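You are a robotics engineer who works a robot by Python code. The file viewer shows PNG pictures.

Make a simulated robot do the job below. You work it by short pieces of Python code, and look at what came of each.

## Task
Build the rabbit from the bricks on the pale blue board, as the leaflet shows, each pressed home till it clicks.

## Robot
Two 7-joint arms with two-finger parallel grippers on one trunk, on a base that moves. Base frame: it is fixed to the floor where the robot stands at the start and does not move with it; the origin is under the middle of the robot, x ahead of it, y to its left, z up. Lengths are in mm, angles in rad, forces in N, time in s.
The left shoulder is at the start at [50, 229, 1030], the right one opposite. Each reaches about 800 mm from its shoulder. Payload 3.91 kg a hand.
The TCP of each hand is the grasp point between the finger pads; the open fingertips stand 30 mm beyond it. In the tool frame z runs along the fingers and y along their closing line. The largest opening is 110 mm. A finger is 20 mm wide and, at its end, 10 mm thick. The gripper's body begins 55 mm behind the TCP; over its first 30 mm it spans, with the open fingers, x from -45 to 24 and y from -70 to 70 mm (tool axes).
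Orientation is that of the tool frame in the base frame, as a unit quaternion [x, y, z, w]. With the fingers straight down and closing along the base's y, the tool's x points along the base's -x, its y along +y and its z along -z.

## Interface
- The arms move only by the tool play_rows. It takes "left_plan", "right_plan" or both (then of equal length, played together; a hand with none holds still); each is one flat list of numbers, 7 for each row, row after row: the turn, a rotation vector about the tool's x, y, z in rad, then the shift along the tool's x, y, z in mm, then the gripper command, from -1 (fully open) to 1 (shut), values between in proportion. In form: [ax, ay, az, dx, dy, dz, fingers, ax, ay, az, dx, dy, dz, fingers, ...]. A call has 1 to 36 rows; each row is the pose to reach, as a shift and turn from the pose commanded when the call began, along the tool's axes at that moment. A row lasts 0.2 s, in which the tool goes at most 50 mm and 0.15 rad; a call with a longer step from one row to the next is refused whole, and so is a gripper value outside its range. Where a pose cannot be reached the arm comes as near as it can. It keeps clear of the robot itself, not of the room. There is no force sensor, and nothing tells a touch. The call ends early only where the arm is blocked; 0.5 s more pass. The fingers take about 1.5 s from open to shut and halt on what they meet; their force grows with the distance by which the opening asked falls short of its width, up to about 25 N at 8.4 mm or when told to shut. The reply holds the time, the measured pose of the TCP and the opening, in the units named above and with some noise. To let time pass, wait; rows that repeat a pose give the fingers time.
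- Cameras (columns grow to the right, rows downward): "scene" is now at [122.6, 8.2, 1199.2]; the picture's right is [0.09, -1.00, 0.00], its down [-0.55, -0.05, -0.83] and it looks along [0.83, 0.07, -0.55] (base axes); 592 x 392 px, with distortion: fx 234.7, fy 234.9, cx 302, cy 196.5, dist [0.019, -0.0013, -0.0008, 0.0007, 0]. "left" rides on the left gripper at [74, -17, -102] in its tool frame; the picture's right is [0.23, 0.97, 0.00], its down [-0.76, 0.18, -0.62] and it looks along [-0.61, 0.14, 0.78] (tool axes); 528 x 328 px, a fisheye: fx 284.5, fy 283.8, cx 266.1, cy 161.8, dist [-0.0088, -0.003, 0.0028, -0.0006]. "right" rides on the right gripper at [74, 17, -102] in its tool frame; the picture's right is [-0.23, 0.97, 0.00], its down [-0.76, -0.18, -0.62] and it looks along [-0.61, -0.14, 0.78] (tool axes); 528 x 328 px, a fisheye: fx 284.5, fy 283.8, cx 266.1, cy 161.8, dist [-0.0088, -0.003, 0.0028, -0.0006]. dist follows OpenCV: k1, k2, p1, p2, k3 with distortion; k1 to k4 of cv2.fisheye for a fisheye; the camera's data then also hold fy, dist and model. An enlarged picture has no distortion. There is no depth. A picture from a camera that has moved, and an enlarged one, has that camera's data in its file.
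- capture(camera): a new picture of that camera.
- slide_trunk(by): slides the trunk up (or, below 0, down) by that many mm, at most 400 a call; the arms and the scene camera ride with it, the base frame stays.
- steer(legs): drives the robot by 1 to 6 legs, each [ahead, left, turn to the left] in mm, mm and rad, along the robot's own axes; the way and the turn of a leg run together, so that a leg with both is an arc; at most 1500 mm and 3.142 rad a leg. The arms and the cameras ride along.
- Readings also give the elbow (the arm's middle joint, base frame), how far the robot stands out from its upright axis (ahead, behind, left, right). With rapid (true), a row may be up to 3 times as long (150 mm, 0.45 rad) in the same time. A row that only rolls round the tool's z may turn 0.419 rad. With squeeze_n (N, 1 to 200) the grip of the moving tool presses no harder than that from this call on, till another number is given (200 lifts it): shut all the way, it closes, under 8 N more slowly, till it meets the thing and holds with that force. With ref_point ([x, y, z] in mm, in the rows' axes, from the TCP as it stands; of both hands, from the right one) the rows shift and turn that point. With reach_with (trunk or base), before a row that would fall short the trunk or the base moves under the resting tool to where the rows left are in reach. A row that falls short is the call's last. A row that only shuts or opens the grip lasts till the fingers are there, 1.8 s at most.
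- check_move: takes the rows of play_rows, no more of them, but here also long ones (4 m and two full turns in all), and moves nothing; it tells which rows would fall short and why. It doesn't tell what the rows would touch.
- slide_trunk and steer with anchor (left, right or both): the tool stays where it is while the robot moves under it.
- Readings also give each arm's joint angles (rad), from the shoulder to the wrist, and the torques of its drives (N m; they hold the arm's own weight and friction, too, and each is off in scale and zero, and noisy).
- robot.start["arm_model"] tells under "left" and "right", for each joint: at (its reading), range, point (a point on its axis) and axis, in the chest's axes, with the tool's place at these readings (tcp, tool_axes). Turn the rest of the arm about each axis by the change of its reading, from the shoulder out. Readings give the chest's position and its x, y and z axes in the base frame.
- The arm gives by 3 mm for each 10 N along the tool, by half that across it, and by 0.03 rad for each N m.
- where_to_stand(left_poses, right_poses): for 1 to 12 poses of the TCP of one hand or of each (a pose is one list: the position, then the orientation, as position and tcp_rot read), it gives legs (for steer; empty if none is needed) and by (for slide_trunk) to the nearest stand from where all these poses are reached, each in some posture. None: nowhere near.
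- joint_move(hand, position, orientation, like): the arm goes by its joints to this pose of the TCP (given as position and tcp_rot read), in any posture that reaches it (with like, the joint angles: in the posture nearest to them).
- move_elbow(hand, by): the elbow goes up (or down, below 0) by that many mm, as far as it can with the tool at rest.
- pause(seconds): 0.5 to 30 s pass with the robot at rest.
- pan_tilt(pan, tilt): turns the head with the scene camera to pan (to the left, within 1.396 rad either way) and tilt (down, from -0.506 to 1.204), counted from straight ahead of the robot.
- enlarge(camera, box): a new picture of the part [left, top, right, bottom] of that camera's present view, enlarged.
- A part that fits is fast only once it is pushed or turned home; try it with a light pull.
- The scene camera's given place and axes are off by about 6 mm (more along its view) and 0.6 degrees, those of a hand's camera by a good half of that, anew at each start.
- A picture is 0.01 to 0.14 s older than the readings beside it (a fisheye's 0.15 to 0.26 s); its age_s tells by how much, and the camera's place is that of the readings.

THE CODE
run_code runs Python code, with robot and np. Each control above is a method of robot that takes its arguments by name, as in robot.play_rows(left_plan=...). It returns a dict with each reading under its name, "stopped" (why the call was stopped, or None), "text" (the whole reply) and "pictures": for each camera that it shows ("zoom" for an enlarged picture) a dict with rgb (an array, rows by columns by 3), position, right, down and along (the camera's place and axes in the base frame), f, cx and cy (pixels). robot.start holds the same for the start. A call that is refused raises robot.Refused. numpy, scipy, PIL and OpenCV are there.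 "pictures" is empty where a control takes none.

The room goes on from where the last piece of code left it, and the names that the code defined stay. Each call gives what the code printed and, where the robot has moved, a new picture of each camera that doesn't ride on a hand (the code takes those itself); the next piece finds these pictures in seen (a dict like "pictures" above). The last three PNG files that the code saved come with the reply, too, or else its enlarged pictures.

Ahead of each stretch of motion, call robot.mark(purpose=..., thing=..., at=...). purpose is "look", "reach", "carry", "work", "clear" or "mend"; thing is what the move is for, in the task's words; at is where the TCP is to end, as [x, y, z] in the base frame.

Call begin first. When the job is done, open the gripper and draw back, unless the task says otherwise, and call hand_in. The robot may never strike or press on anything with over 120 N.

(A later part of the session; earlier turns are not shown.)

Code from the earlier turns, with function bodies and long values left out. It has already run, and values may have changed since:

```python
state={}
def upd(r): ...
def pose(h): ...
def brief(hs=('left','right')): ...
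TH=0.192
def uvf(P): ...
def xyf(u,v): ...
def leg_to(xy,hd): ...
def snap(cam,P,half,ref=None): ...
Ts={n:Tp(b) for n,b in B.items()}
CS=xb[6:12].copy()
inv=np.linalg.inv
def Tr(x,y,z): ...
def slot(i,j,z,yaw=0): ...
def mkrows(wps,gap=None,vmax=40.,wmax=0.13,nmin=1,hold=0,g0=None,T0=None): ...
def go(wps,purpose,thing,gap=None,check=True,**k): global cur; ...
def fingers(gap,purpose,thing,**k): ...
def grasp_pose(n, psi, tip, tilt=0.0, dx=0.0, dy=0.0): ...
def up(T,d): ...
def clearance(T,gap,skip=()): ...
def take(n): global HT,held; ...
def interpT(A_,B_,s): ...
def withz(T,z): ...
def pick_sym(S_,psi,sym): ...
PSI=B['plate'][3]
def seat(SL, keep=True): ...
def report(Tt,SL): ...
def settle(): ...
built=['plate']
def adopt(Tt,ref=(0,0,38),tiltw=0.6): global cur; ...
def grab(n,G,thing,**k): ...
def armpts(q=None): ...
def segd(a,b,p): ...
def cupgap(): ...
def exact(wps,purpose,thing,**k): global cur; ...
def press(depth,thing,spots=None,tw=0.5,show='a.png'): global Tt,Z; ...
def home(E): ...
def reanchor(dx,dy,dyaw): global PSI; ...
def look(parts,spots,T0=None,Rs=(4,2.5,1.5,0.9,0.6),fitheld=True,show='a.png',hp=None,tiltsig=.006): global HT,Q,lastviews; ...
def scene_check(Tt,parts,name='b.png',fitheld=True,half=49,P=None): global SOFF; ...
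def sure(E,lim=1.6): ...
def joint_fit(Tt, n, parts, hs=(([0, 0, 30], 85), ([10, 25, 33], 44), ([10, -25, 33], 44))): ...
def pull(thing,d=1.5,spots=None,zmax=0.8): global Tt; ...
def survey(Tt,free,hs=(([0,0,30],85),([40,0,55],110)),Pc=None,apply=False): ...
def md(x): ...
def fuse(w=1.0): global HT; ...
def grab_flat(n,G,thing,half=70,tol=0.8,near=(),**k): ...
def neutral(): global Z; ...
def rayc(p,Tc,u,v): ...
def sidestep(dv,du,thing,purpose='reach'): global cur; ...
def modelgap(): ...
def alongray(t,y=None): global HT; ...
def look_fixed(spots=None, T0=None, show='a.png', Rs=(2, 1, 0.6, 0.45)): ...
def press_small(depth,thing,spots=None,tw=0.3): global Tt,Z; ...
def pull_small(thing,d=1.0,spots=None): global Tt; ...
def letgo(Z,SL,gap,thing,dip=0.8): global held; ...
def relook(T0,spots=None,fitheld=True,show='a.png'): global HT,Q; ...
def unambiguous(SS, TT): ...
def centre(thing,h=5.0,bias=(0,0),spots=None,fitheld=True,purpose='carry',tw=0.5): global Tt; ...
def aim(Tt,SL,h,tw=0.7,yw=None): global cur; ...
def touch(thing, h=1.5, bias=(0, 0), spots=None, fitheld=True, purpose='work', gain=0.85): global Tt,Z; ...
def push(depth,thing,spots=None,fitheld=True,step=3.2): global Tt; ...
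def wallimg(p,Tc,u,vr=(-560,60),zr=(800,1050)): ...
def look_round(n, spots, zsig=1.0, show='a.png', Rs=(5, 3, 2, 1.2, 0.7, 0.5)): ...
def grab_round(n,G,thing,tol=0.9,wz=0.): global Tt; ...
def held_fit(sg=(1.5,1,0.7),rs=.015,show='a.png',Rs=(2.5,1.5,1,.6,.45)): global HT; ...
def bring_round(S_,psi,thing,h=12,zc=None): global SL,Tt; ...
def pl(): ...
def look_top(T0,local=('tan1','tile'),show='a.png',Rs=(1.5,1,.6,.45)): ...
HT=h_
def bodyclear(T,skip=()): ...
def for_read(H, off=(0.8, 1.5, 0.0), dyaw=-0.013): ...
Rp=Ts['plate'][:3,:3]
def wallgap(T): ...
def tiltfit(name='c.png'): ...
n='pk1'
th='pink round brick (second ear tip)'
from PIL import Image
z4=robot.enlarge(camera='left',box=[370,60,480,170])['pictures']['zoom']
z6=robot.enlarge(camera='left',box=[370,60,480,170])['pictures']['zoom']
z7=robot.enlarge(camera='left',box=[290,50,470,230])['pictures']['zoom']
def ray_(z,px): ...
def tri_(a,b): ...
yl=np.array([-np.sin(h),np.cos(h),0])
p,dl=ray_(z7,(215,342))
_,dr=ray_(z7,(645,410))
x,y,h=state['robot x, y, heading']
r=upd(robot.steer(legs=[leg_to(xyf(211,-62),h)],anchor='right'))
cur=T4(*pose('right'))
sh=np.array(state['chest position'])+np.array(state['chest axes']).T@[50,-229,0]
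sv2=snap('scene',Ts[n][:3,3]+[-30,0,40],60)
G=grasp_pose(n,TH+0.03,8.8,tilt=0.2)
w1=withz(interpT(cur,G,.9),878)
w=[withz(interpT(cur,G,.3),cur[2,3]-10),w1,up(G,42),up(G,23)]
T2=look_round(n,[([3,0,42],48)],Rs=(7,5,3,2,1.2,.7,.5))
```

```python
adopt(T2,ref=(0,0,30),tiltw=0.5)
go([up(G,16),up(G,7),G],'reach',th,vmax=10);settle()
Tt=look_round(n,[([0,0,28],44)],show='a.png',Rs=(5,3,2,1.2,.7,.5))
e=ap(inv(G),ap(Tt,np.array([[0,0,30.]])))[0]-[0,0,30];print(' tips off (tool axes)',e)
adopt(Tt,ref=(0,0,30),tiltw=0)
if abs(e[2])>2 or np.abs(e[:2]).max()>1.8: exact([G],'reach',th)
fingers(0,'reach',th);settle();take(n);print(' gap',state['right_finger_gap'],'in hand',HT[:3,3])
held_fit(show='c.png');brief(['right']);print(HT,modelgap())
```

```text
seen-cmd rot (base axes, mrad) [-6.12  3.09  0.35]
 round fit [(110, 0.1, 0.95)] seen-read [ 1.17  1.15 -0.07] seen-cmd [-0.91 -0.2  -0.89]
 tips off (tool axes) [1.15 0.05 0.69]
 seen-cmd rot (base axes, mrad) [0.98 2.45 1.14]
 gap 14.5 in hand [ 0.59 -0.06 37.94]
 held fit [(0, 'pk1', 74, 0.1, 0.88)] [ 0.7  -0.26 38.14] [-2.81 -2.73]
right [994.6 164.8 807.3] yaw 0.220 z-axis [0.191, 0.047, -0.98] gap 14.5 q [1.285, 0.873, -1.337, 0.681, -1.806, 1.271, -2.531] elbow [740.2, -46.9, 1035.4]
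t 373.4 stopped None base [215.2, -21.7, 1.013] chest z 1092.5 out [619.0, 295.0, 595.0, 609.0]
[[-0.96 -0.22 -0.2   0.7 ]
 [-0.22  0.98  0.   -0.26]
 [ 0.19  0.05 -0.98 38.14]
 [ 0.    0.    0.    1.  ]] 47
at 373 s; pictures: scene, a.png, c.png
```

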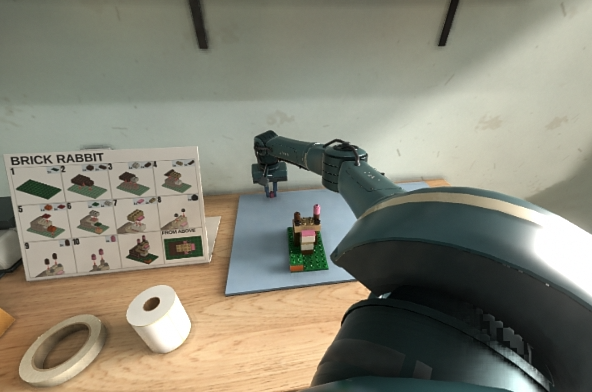

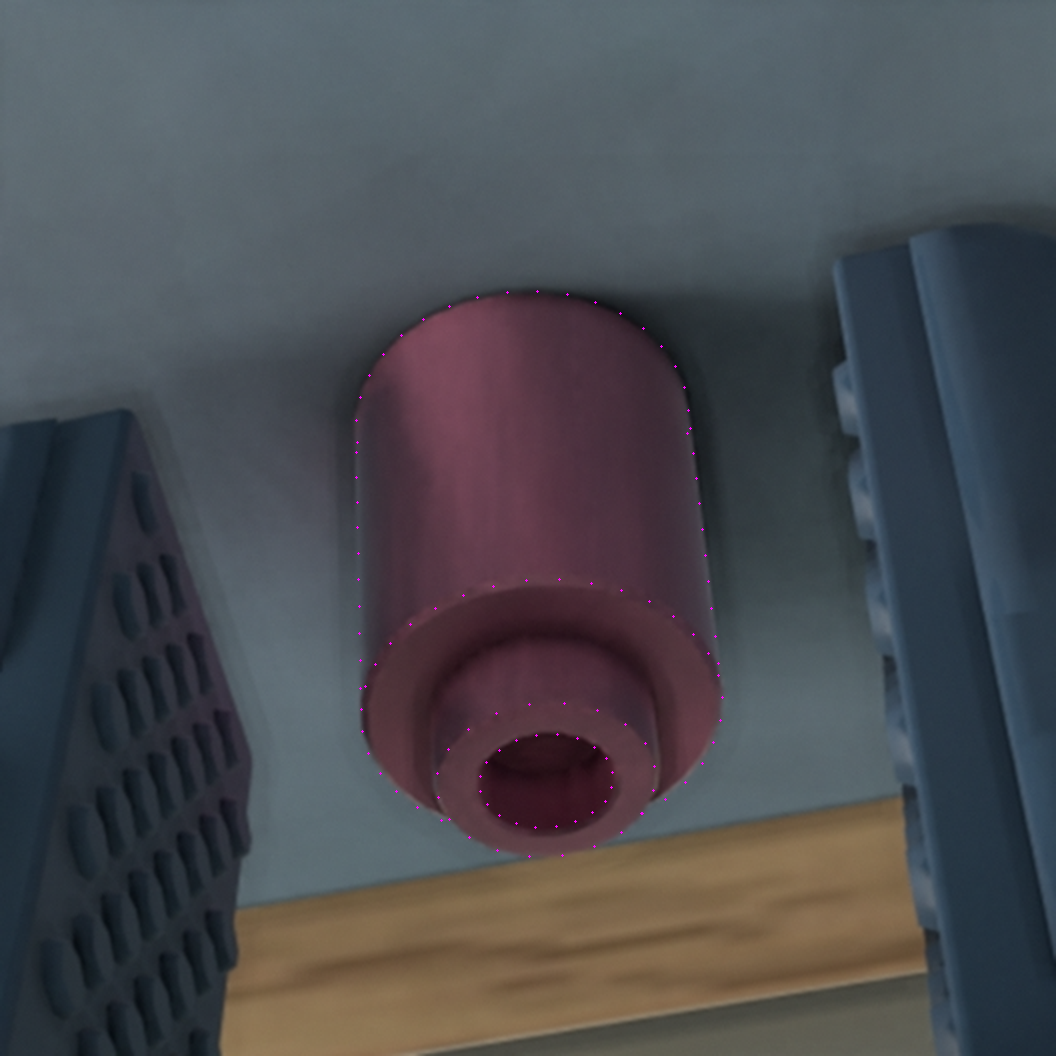

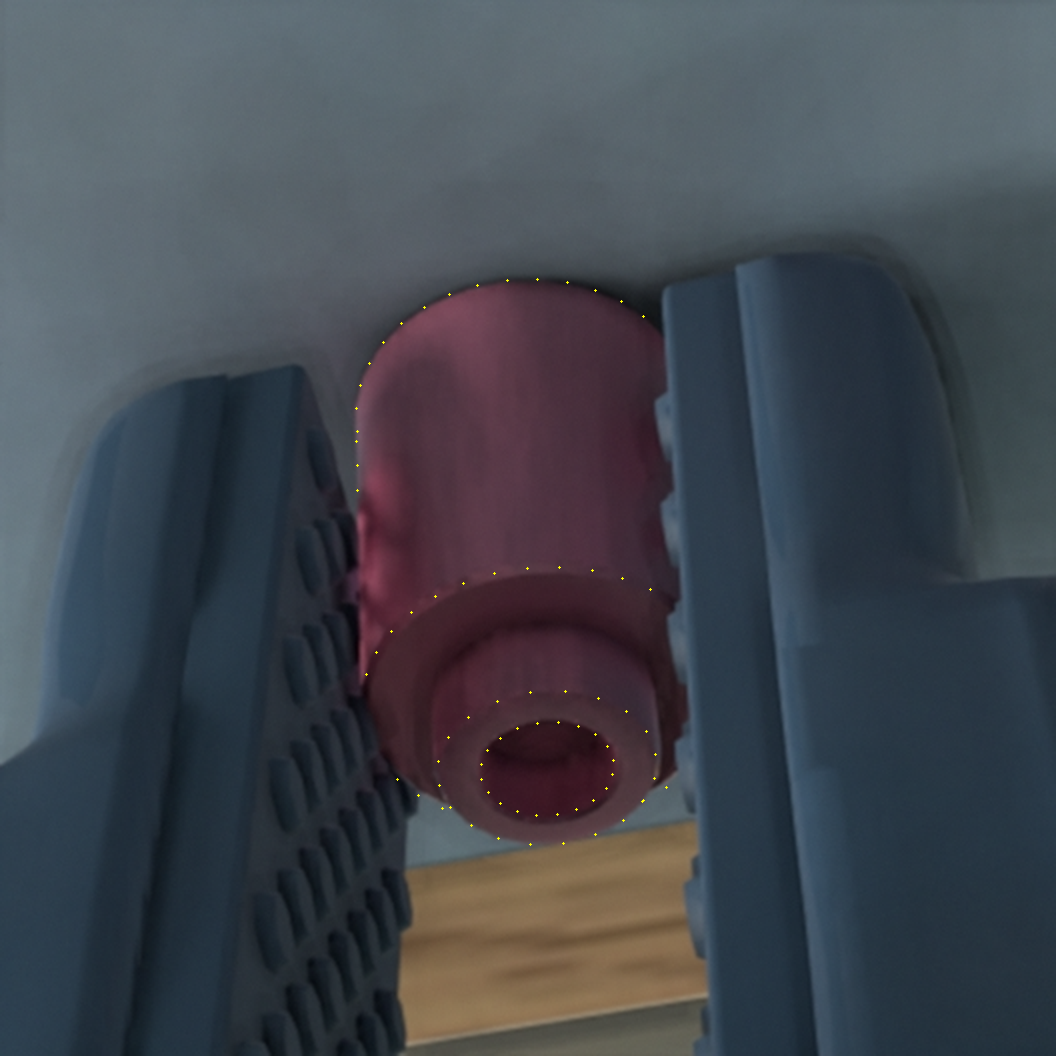

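```python
S_=slot(5,1,128+.9);SL=pick_sym(S_,PSI,360);H=up(seat(SL,False),13);print(H[:3,3],clearance(seat(SL,False),15.6),clearance(seat(SL,False),24),bodyclear(seat(SL,False)))
cur=T4(*pose('right'));Hr=for_read(H,off=(1.5,4.5,0))
zc=H[2,3]+8
w=[Tr(-2,0,15)@cur,withz(interpT(cur,Hr,.15),880),withz(interpT(cur,Hr,.55),zc),withz(interpT(cur,Hr,.92),zc),Hr]
print([bodyclear(x) for x in w])
go(w,'carry',th);settle();brief(['right'])
held_fit(sg=(.7,.3,.4),show='c.png',Rs=(1.2,.8,.5));alongray(-1.2,y=-0.12);print(HT[:3,3])
SPR=[([14,0,52],75),([22,0,80],125)]
Tt=look(built,SPR,T0=H,Rs=(6,4,2.5,1.2,.7,.5),fitheld=False,show=None)
LOC=('tan1','bc1','bk1');Tt=look_top(Tt,local=LOC);pl();report(Tt,SL);_=scene_check(Tt,built)
```

```text
[749.3   53.43 949.76] {'bk1': 14.9, 'bc1': 3.8} {'bk1': 14.9, 'bc1': 7.0, 'pk2': 12.5} {'body': (63.2, 'pk2'), 'cam': (79.6, 'pk2')}
[{'body': (124.2, 'plate'), 'cam': (67.3, 'brB')}, {'body': (113.2, 'brB'), 'cam': (89.0, 'tan1')}, {'body': (84.2, 'pk2'), 'cam': (92.0, 'pk2')}, {'body': (84.2, 'pk2'), 'cam': (94.2, 'pk2')}, {'body': (76.2, 'pk2'), 'cam': (90.4, 'pk2')}]
right [746.2  47.7 949.2] yaw 0.195 z-axis [0.198, 0.037, -0.979] gap 14.5 q [1.384, 1.602, -1.229, 2.211, -1.676, 1.663, -1.731] elbow [703.6, -260.4, 1094.9]
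t 376.7 stopped None base [215.2, -21.7, 1.013] chest z 1092.5 out [451.0, 295.0, 595.0, 601.0]
 held fit [(0, 'pk1', 77, 0.09, 0.86)] [ 0.7  -0.24 38.2 ] [-0.7   2.16]
[ 1.26 -0.12 37.15]
 fit q 0.78 (n 2105) held 1.00 | seen-read [-0.5   2.47  0.62] [ -2.28   2.37 -11.72] | seen-cmd [ 0.15  1.5  -0.48]
 fit q 0.79 (n 2094) held 1.00 | seen-read [-0.49  2.46  0.62] [ -2.41   2.42 -11.76] | seen-cmd [ 0.16  1.49 -0.48]
 local shift [-0.05 -0.04  0.01] [('tan1', 152, 0.1, 0.91), ('bc1', 54, 0.16, 0.8), ('bk1', 86, 0.14, 0.73), ('tan1', 59, 0.12, 0.98), ('bc1', 57, 0.1, 0.91), ('bk1', 37, 0.16, 0.86)]
 in plate axes [-2.51 -2.64 13.41]
 part in slot frame: xyz [-1.86 -3.14 13.41] rot mrad [-5.85 -2.71 30.99]
 scene q 0.73: held is off by [0.08 0.14 0.12] [(0, 'pk1', 67, 0.17, 0.64)]
at 377 s; pictures: scene, c.png, a.png, b.png
```

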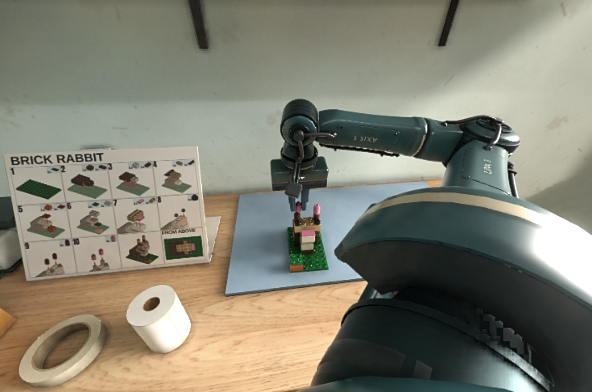

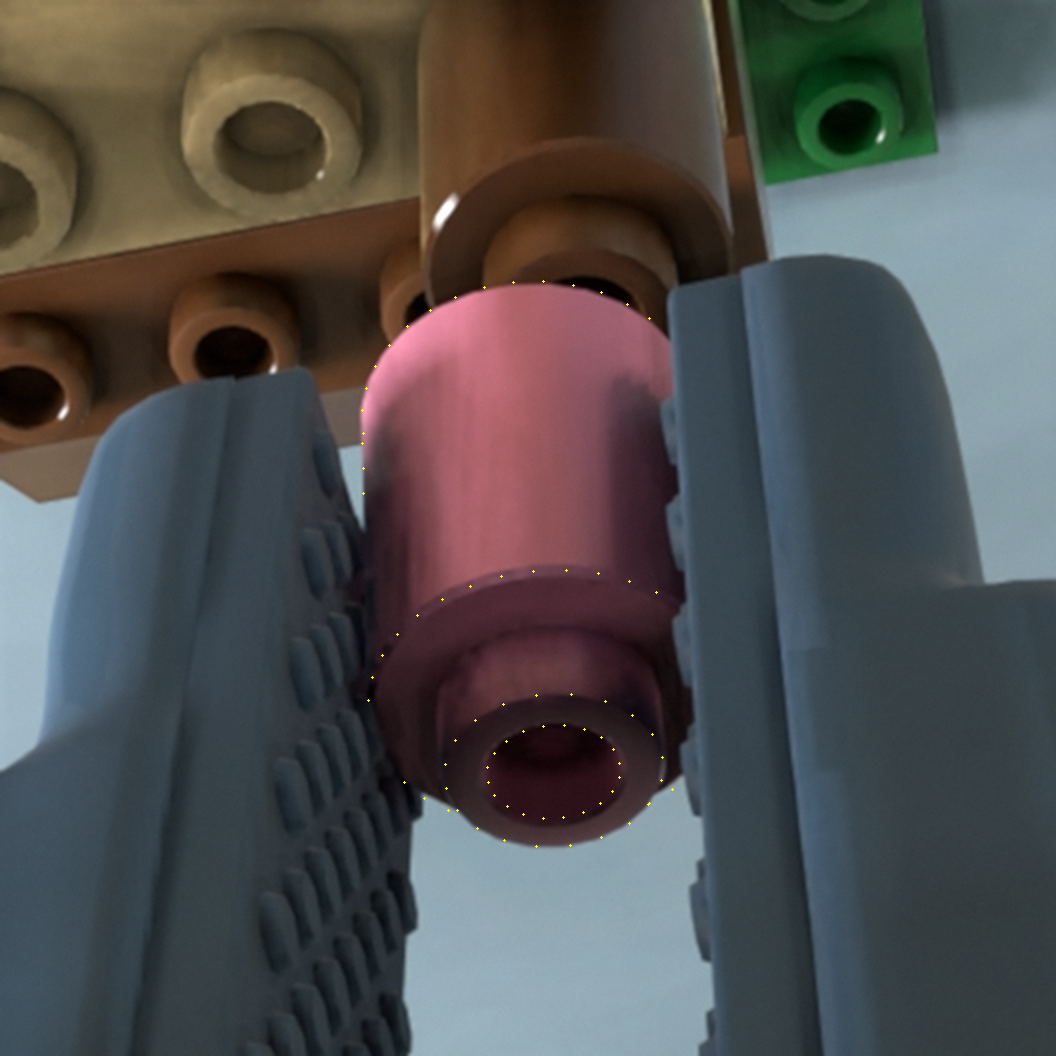

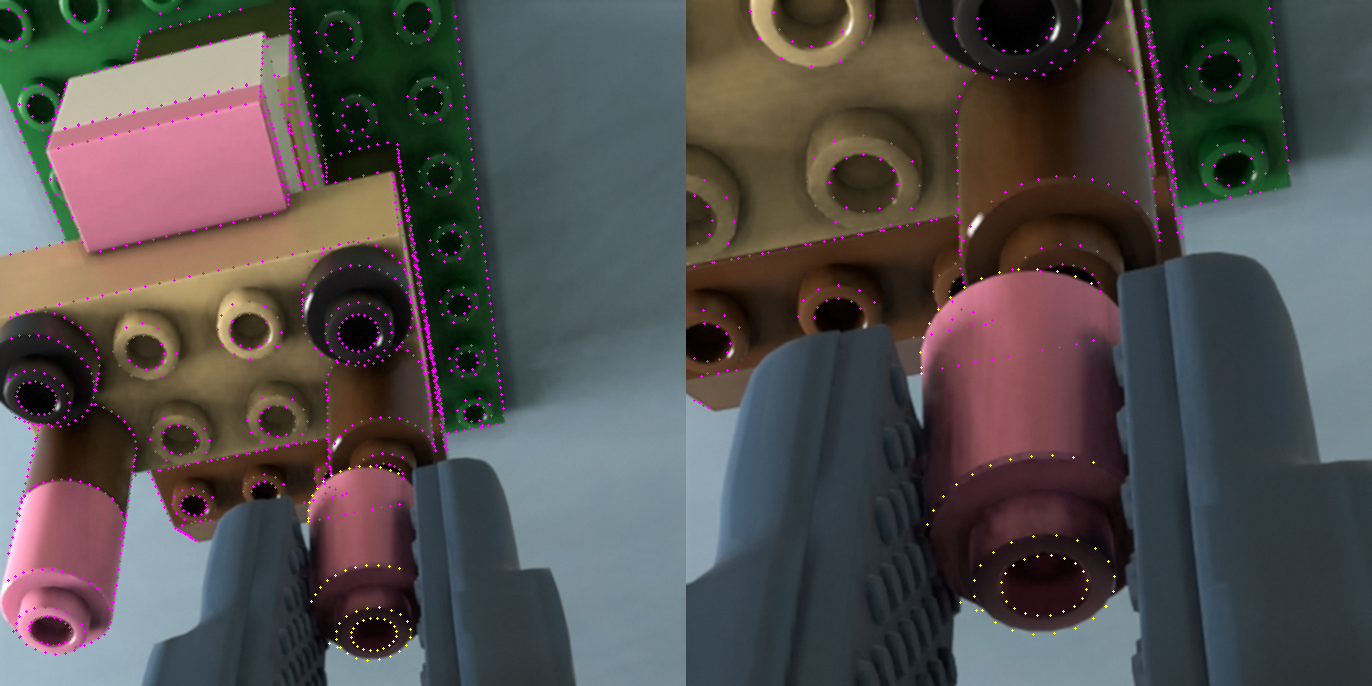

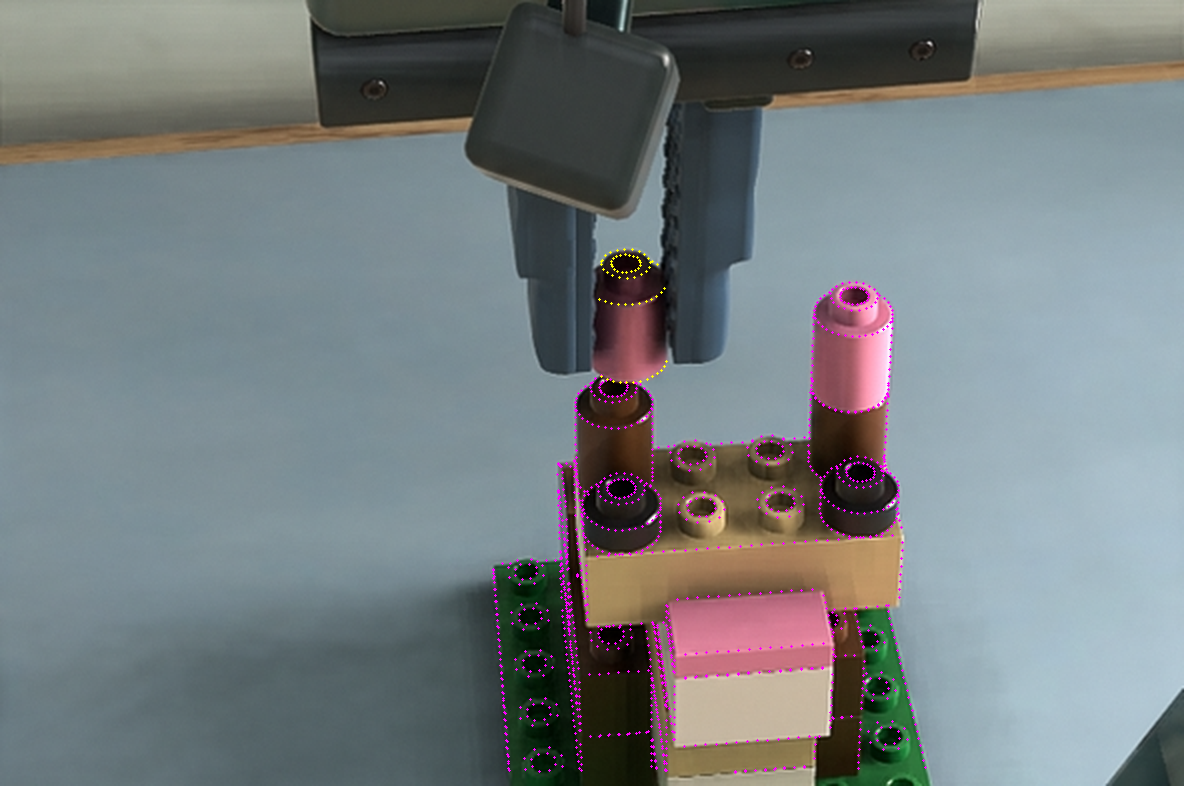

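```python
Z=aim(Tt,SL,0,tw=0)
exact([up(Z,10),up(Z,7),up(Z,5.7)],'carry',th);settle();brief(['right'])
Tt=look_top(cur,local=LOC);e=pl();_=scene_check(Tt,built)
```

```text
right [748.1  50.9 943.6] yaw 0.195 z-axis [0.198, 0.037, -0.979] gap 14.5 q [1.368, 1.593, -1.239, 2.204, -1.693, 1.644, -1.728] elbow [705.0, -255.0, 1098.1]
t 378.1 stopped None base [215.2, -21.7, 1.013] chest z 1092.5 out [451.0, 295.0, 595.0, 601.0]
 fit q 0.80 (n 1968) held 1.00 | seen-read [0.15 1.8  1.07] [ -0.68   1.67 -11.9 ] | seen-cmd [-0.51 -0.07  0.84]
 local shift [-0.05 -0.05  0.03] [('tan1', 148, 0.08, 0.92), ('bc1', 33, 0.13, 0.85), ('bk1', 89, 0.16, 0.7), ('tan1', 55, 0.08, 0.96), ('bc1', 40, 0.07, 0.8), ('bk1', 54, 0.16, 0.93)]
 in plate axes [-0.57 -0.03  6.57]
 scene q 0.73: held is off by [0.13 0.13 0.17] [(0, 'pk1', 67, 0.22, 0.6)]
at 378 s; pictures: scene, a.png, b.png
```

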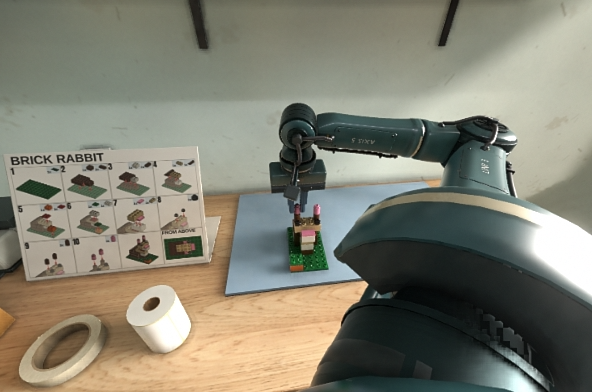

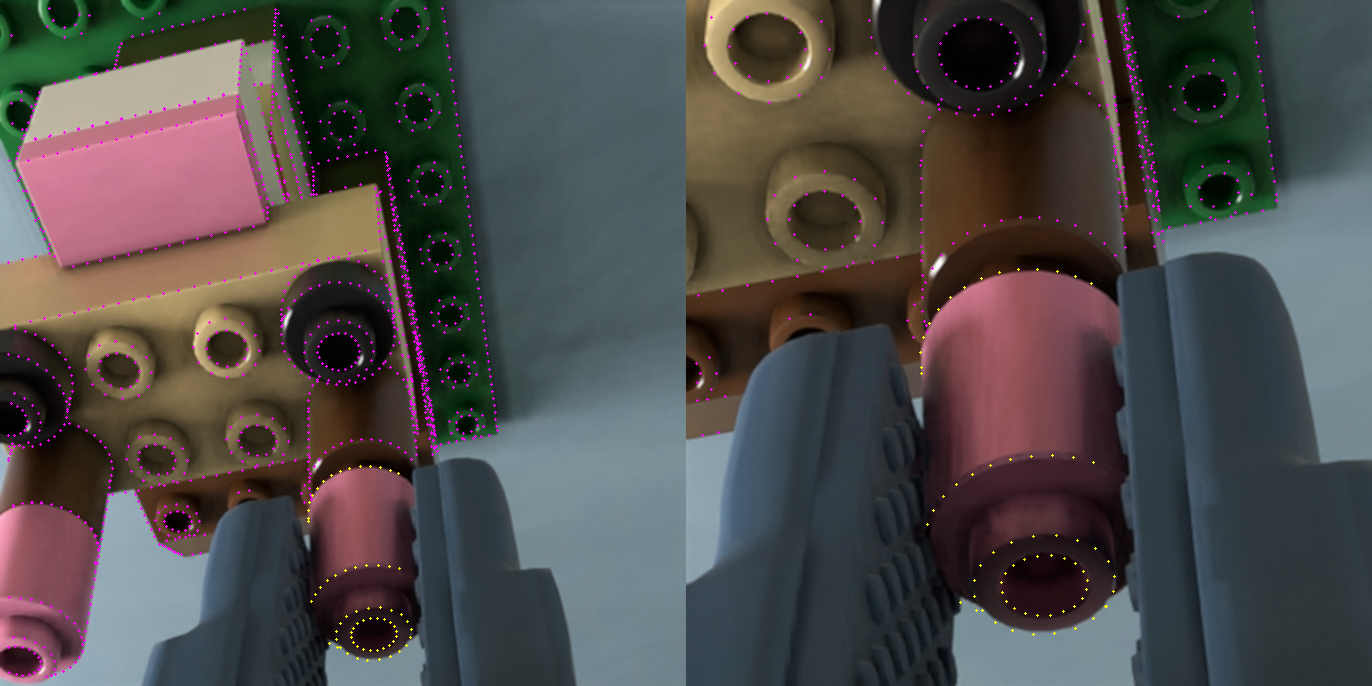

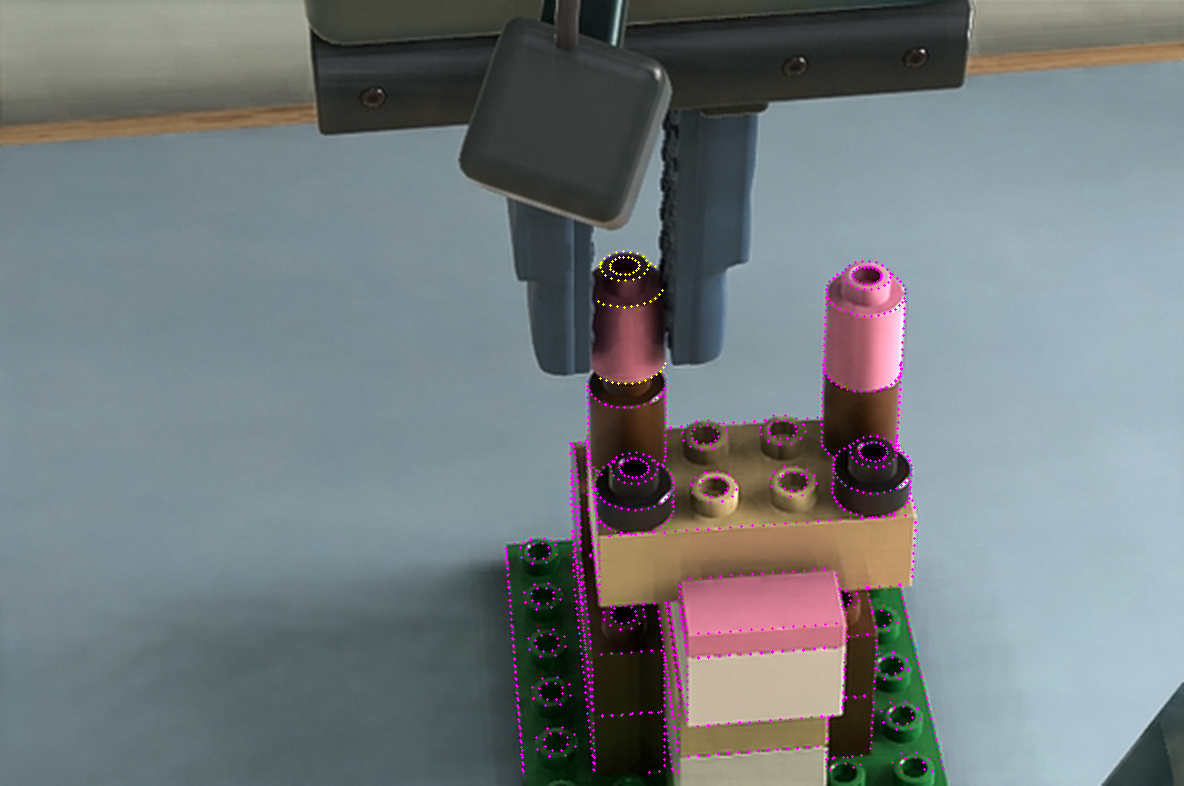

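```python
cur=Tt.copy();Z=up(Tr(*(Rp@[0.45,0,0]))@Tt,-6.5);Za=up(Tr(*(Rp@[0.3,0,0]))@Tt,-6.5)
exact([up(Za,5),up(Za,3.8),up(Z,2.7),up(Z,1.7)],'work',th+' (onto the stud)');settle();brief(['right']);Tt=look_top(up(Z,3),local=LOC);e=pl()
```

```text
right [748.6  50.5 939.2] yaw 0.193 z-axis [0.206, 0.04, -0.978] gap 14.5 q [1.36, 1.595, -1.243, 2.208, -1.705, 1.63, -1.723] elbow [706.9, -257.2, 1098.1]
t 379.7 stopped None base [215.2, -21.7, 1.013] chest z 1092.0 out [451.0, 295.0, 596.0, 601.0]
 fit q 0.79 (n 1947) held 1.00 | seen-read [-0.14  1.87 -0.11] [ -4.47   1.06 -10.79] | seen-cmd [-0.38 -0.02  2.05]
 local shift [-0.04 -0.07  0.02] [('tan1', 144, 0.09, 0.92), ('bc1', 35, 0.12, 0.74), ('bk1', 88, 0.14, 0.74), ('tan1', 57, 0.09, 0.93), ('bc1', 37, 0.06, 0.84), ('bk1', 61, 0.15, 0.87)]
 in plate axes [-0.33  0.21  3.88]
at 380 s; pictures: scene, a.png
```

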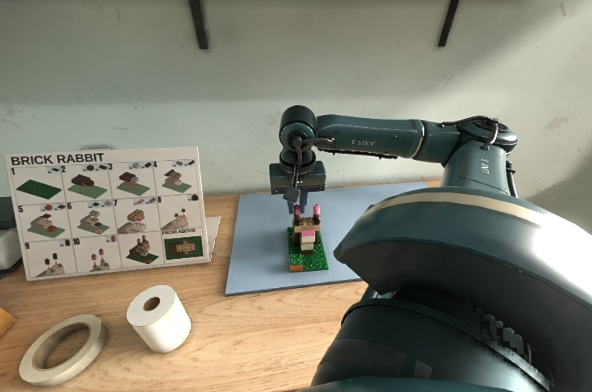

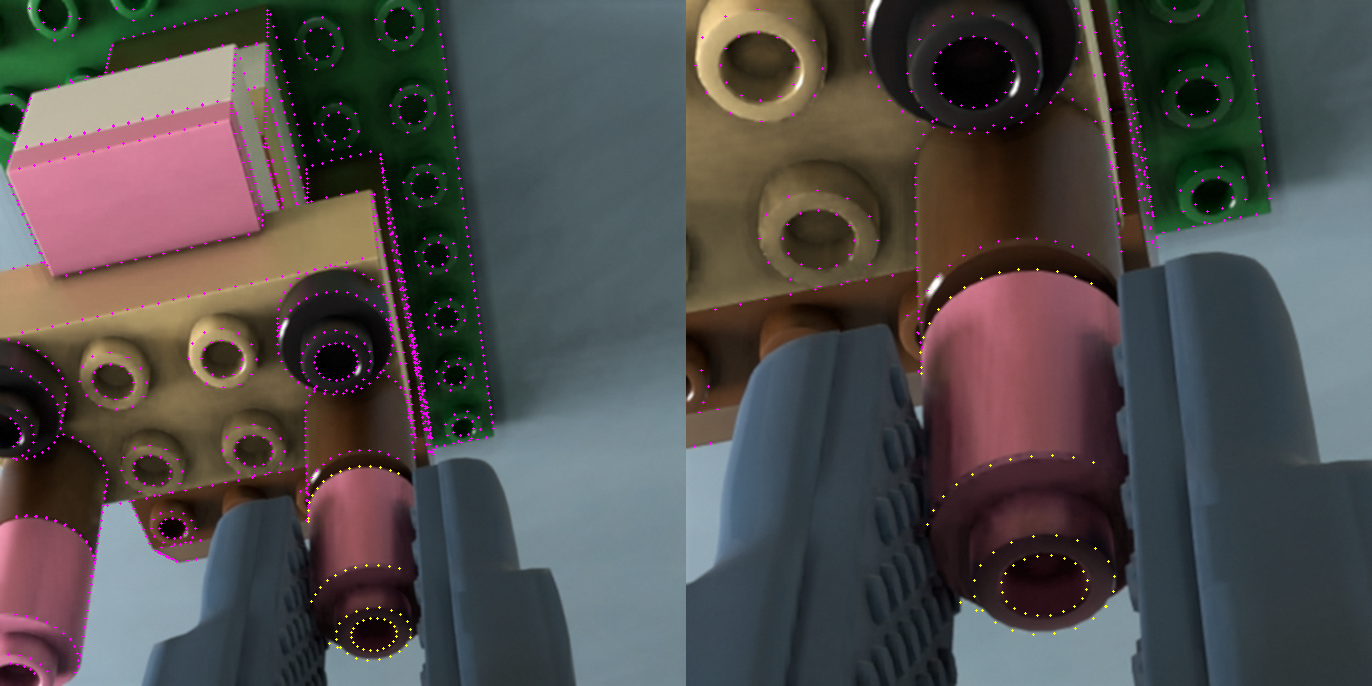

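```python
exact([up(Z,-0.3)],'work',th+' (press home)');settle();Tt=look_top(up(Z,2),local=LOC);e=pl()
if e[2]<2.5:
    E=push(3.5,th,spots=SPR,fitheld=False);Tt=look_top(Tt,local=LOC);e=pl();print(state['right_finger_gap'])
_=scene_check(Tt,built)
```

```text
fit q 0.78 (n 1940) held 1.00 | seen-read [-0.28  1.42 -0.24] [ -7.56  -0.41 -10.72] | seen-cmd [-0.27 -0.12  3.87]
 local shift [-0.03 -0.06  0.04] [('tan1', 145, 0.07, 0.9), ('bc1', 33, 0.1, 0.76), ('bk1', 87, 0.14, 0.72), ('tan1', 57, 0.09, 0.96), ('bc1', 36, 0.06, 0.89), ('bk1', 62, 0.15, 0.82)]
 in plate axes [-0.2   0.22  3.73]
 scene q 0.68: held is off by [0.08 0.03 0.1 ] [(0, 'pk1', 67, 0.21, 0.64)]
at 381 s; pictures: scene, a.png, b.png
```

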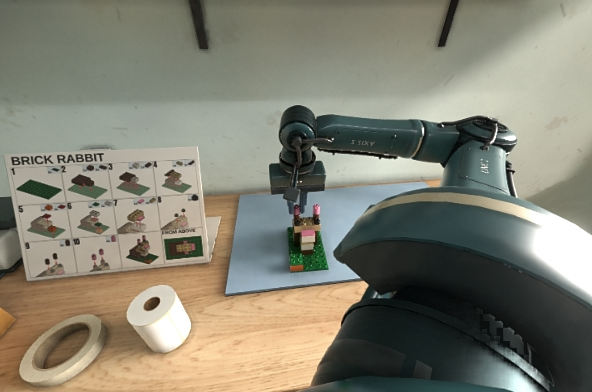

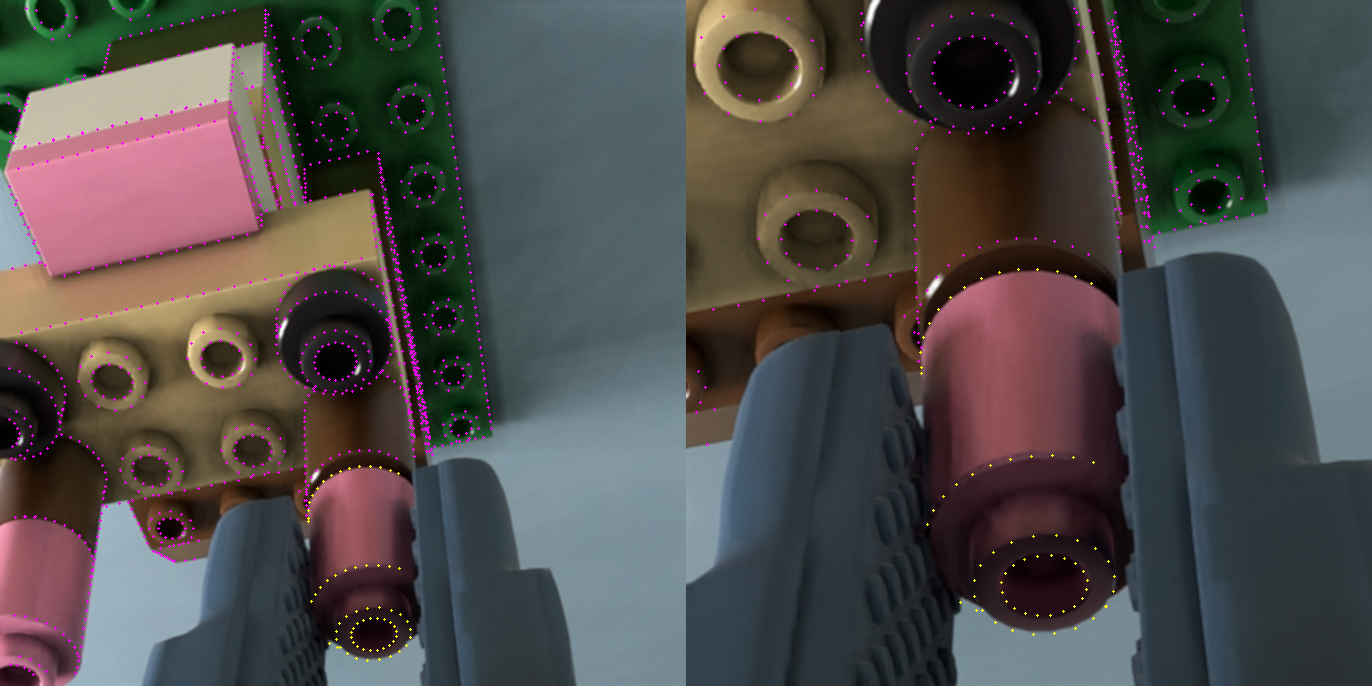

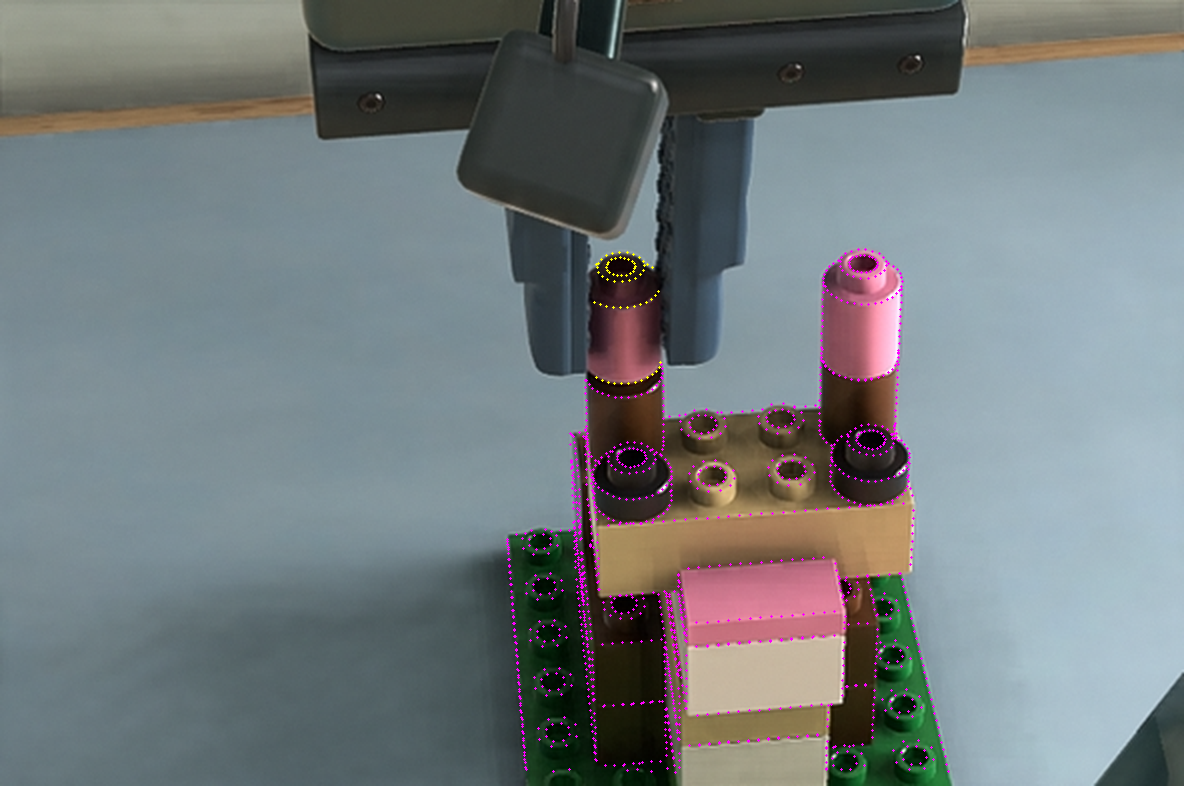

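```python
Za=Z.copy();Z=Tr(*(Rp@[0.6,-0.12,0]))@Za
exact([up(Za,3.2),up(interpT(Za,Z,.6),3.2),up(Z,2.9),up(Z,1.8)],'mend',th+' (line up with the stud)');settle();brief(['right']);Tt=look_top(up(Z,3),local=LOC);e=pl();_=scene_check(Tt,built)
```

```text
right [749.9  51.4 936.9] yaw 0.195 z-axis [0.198, 0.037, -0.979] gap 14.5 q [1.353, 1.595, -1.246, 2.201, -1.705, 1.625, -1.73] elbow [704.9, -256.5, 1095.5]
t 382.3 stopped None base [215.2, -21.7, 1.013] chest z 1091.7 out [451.0, 295.0, 595.0, 601.0]
 fit q 0.76 (n 1921) held 1.00 | seen-read [ 0.43  1.73 -0.97] [-11.23   2.42 -12.4 ] | seen-cmd [-0.04 -0.24 -1.29]
 local shift [ 0.01 -0.05  0.02] [('tan1', 145, 0.07, 0.9), ('bc1', 34, 0.18, 0.76), ('bk1', 89, 0.14, 0.7), ('tan1', 57, 0.09, 0.98), ('bc1', 34, 0.08, 0.85), ('bk1', 62, 0.12, 0.81)]
 in plate axes [ 0.34 -0.13  0.59]
 scene q 0.68: held is off by [0.16 0.12 0.2 ] [(0, 'pk1', 67, 0.21, 0.7)]
at 382 s; pictures: scene, a.png, b.png
```

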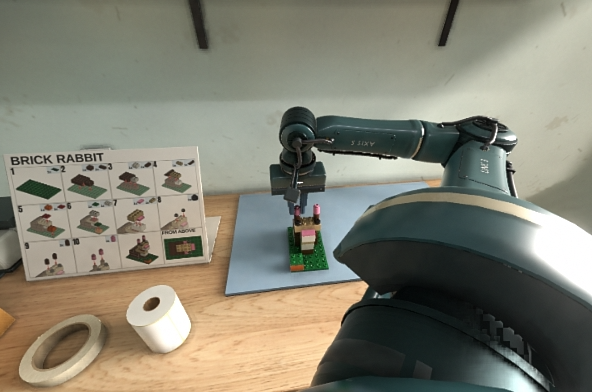

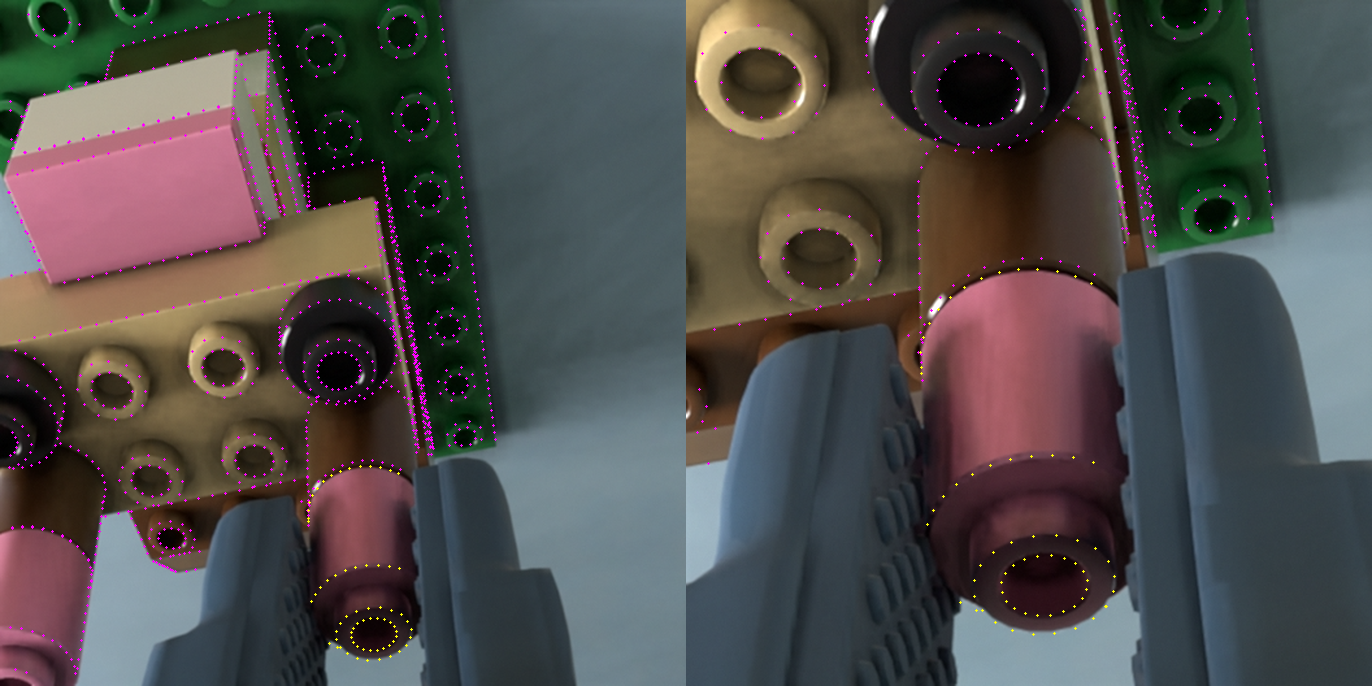

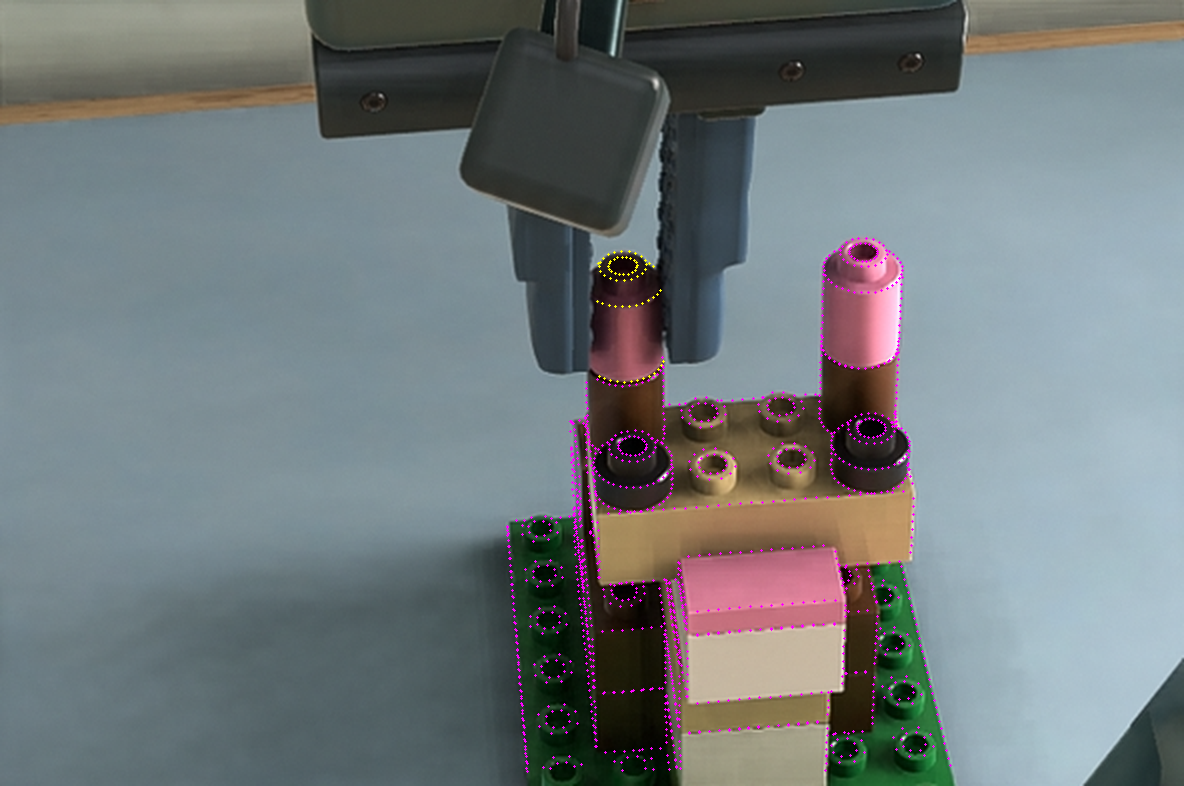

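```python
E=push(3.4,th,spots=SPR,fitheld=False);Tt=look_top(Tt,local=LOC);e=pl();print(state['right_finger_gap']);_=scene_check(Tt,built)
if e[2]<0.1:
    neutral();exact([up(Z,-1),up(Z,0.9)],'work',th+' (light pull)');settle();brief(['right']);T_=tiltfit()
```

```text
[2.85, 1.62, 2.61, -0.06, 0.18, -0.14, -0.03]
 fit q 0.76 (n 1921) held 1.00 | seen-read [ 0.69  1.38 -0.38] [-12.88   3.17 -11.38] | seen-cmd [-0.26 -0.16  2.98]
 part in slot frame: xyz [ 0.27  0.17 -0.33] rot mrad [ 3.94 -3.35 31.74]
 fit q 0.76 (n 1920) held 1.00 | seen-read [ 0.69  1.37 -0.39] [-12.95   3.17 -11.4 ] | seen-cmd [-0.25 -0.17  2.97]
 local shift [ 0.02 -0.06  0.  ] [('tan1', 144, 0.08, 0.94), ('bc1', 34, 0.15, 0.94), ('bk1', 88, 0.13, 0.75), ('tan1', 56, 0.1, 0.96), ('bc1', 35, 0.08, 1.0), ('bk1', 64, 0.12, 0.78)]
 in plate axes [ 0.31  0.03 -0.34]
14.5
 scene q 0.58: held is off by [0.16 0.03 0.2 ] [(0, 'pk1', 67, 0.19, 0.6)]
right [749.   50.  936.3] yaw 0.195 z-axis [0.198, 0.035, -0.979] gap 14.5 q [1.349, 1.593, -1.244, 2.201, -1.707, 1.623, -1.728] elbow [706.5, -256.0, 1097.6]
t 384.6 stopped None base [215.2, -21.7, 1.013] chest z 1092.8 out [451.0, 295.0, 595.0, 601.0]
 tilt-free fit q 0.78
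 part in slot frame: xyz [ 0.28  0.16 -0.31] rot mrad [ 1.29  0.49 32.2 ]
at 385 s; pictures: scene, a.png, b.png, c.png
```

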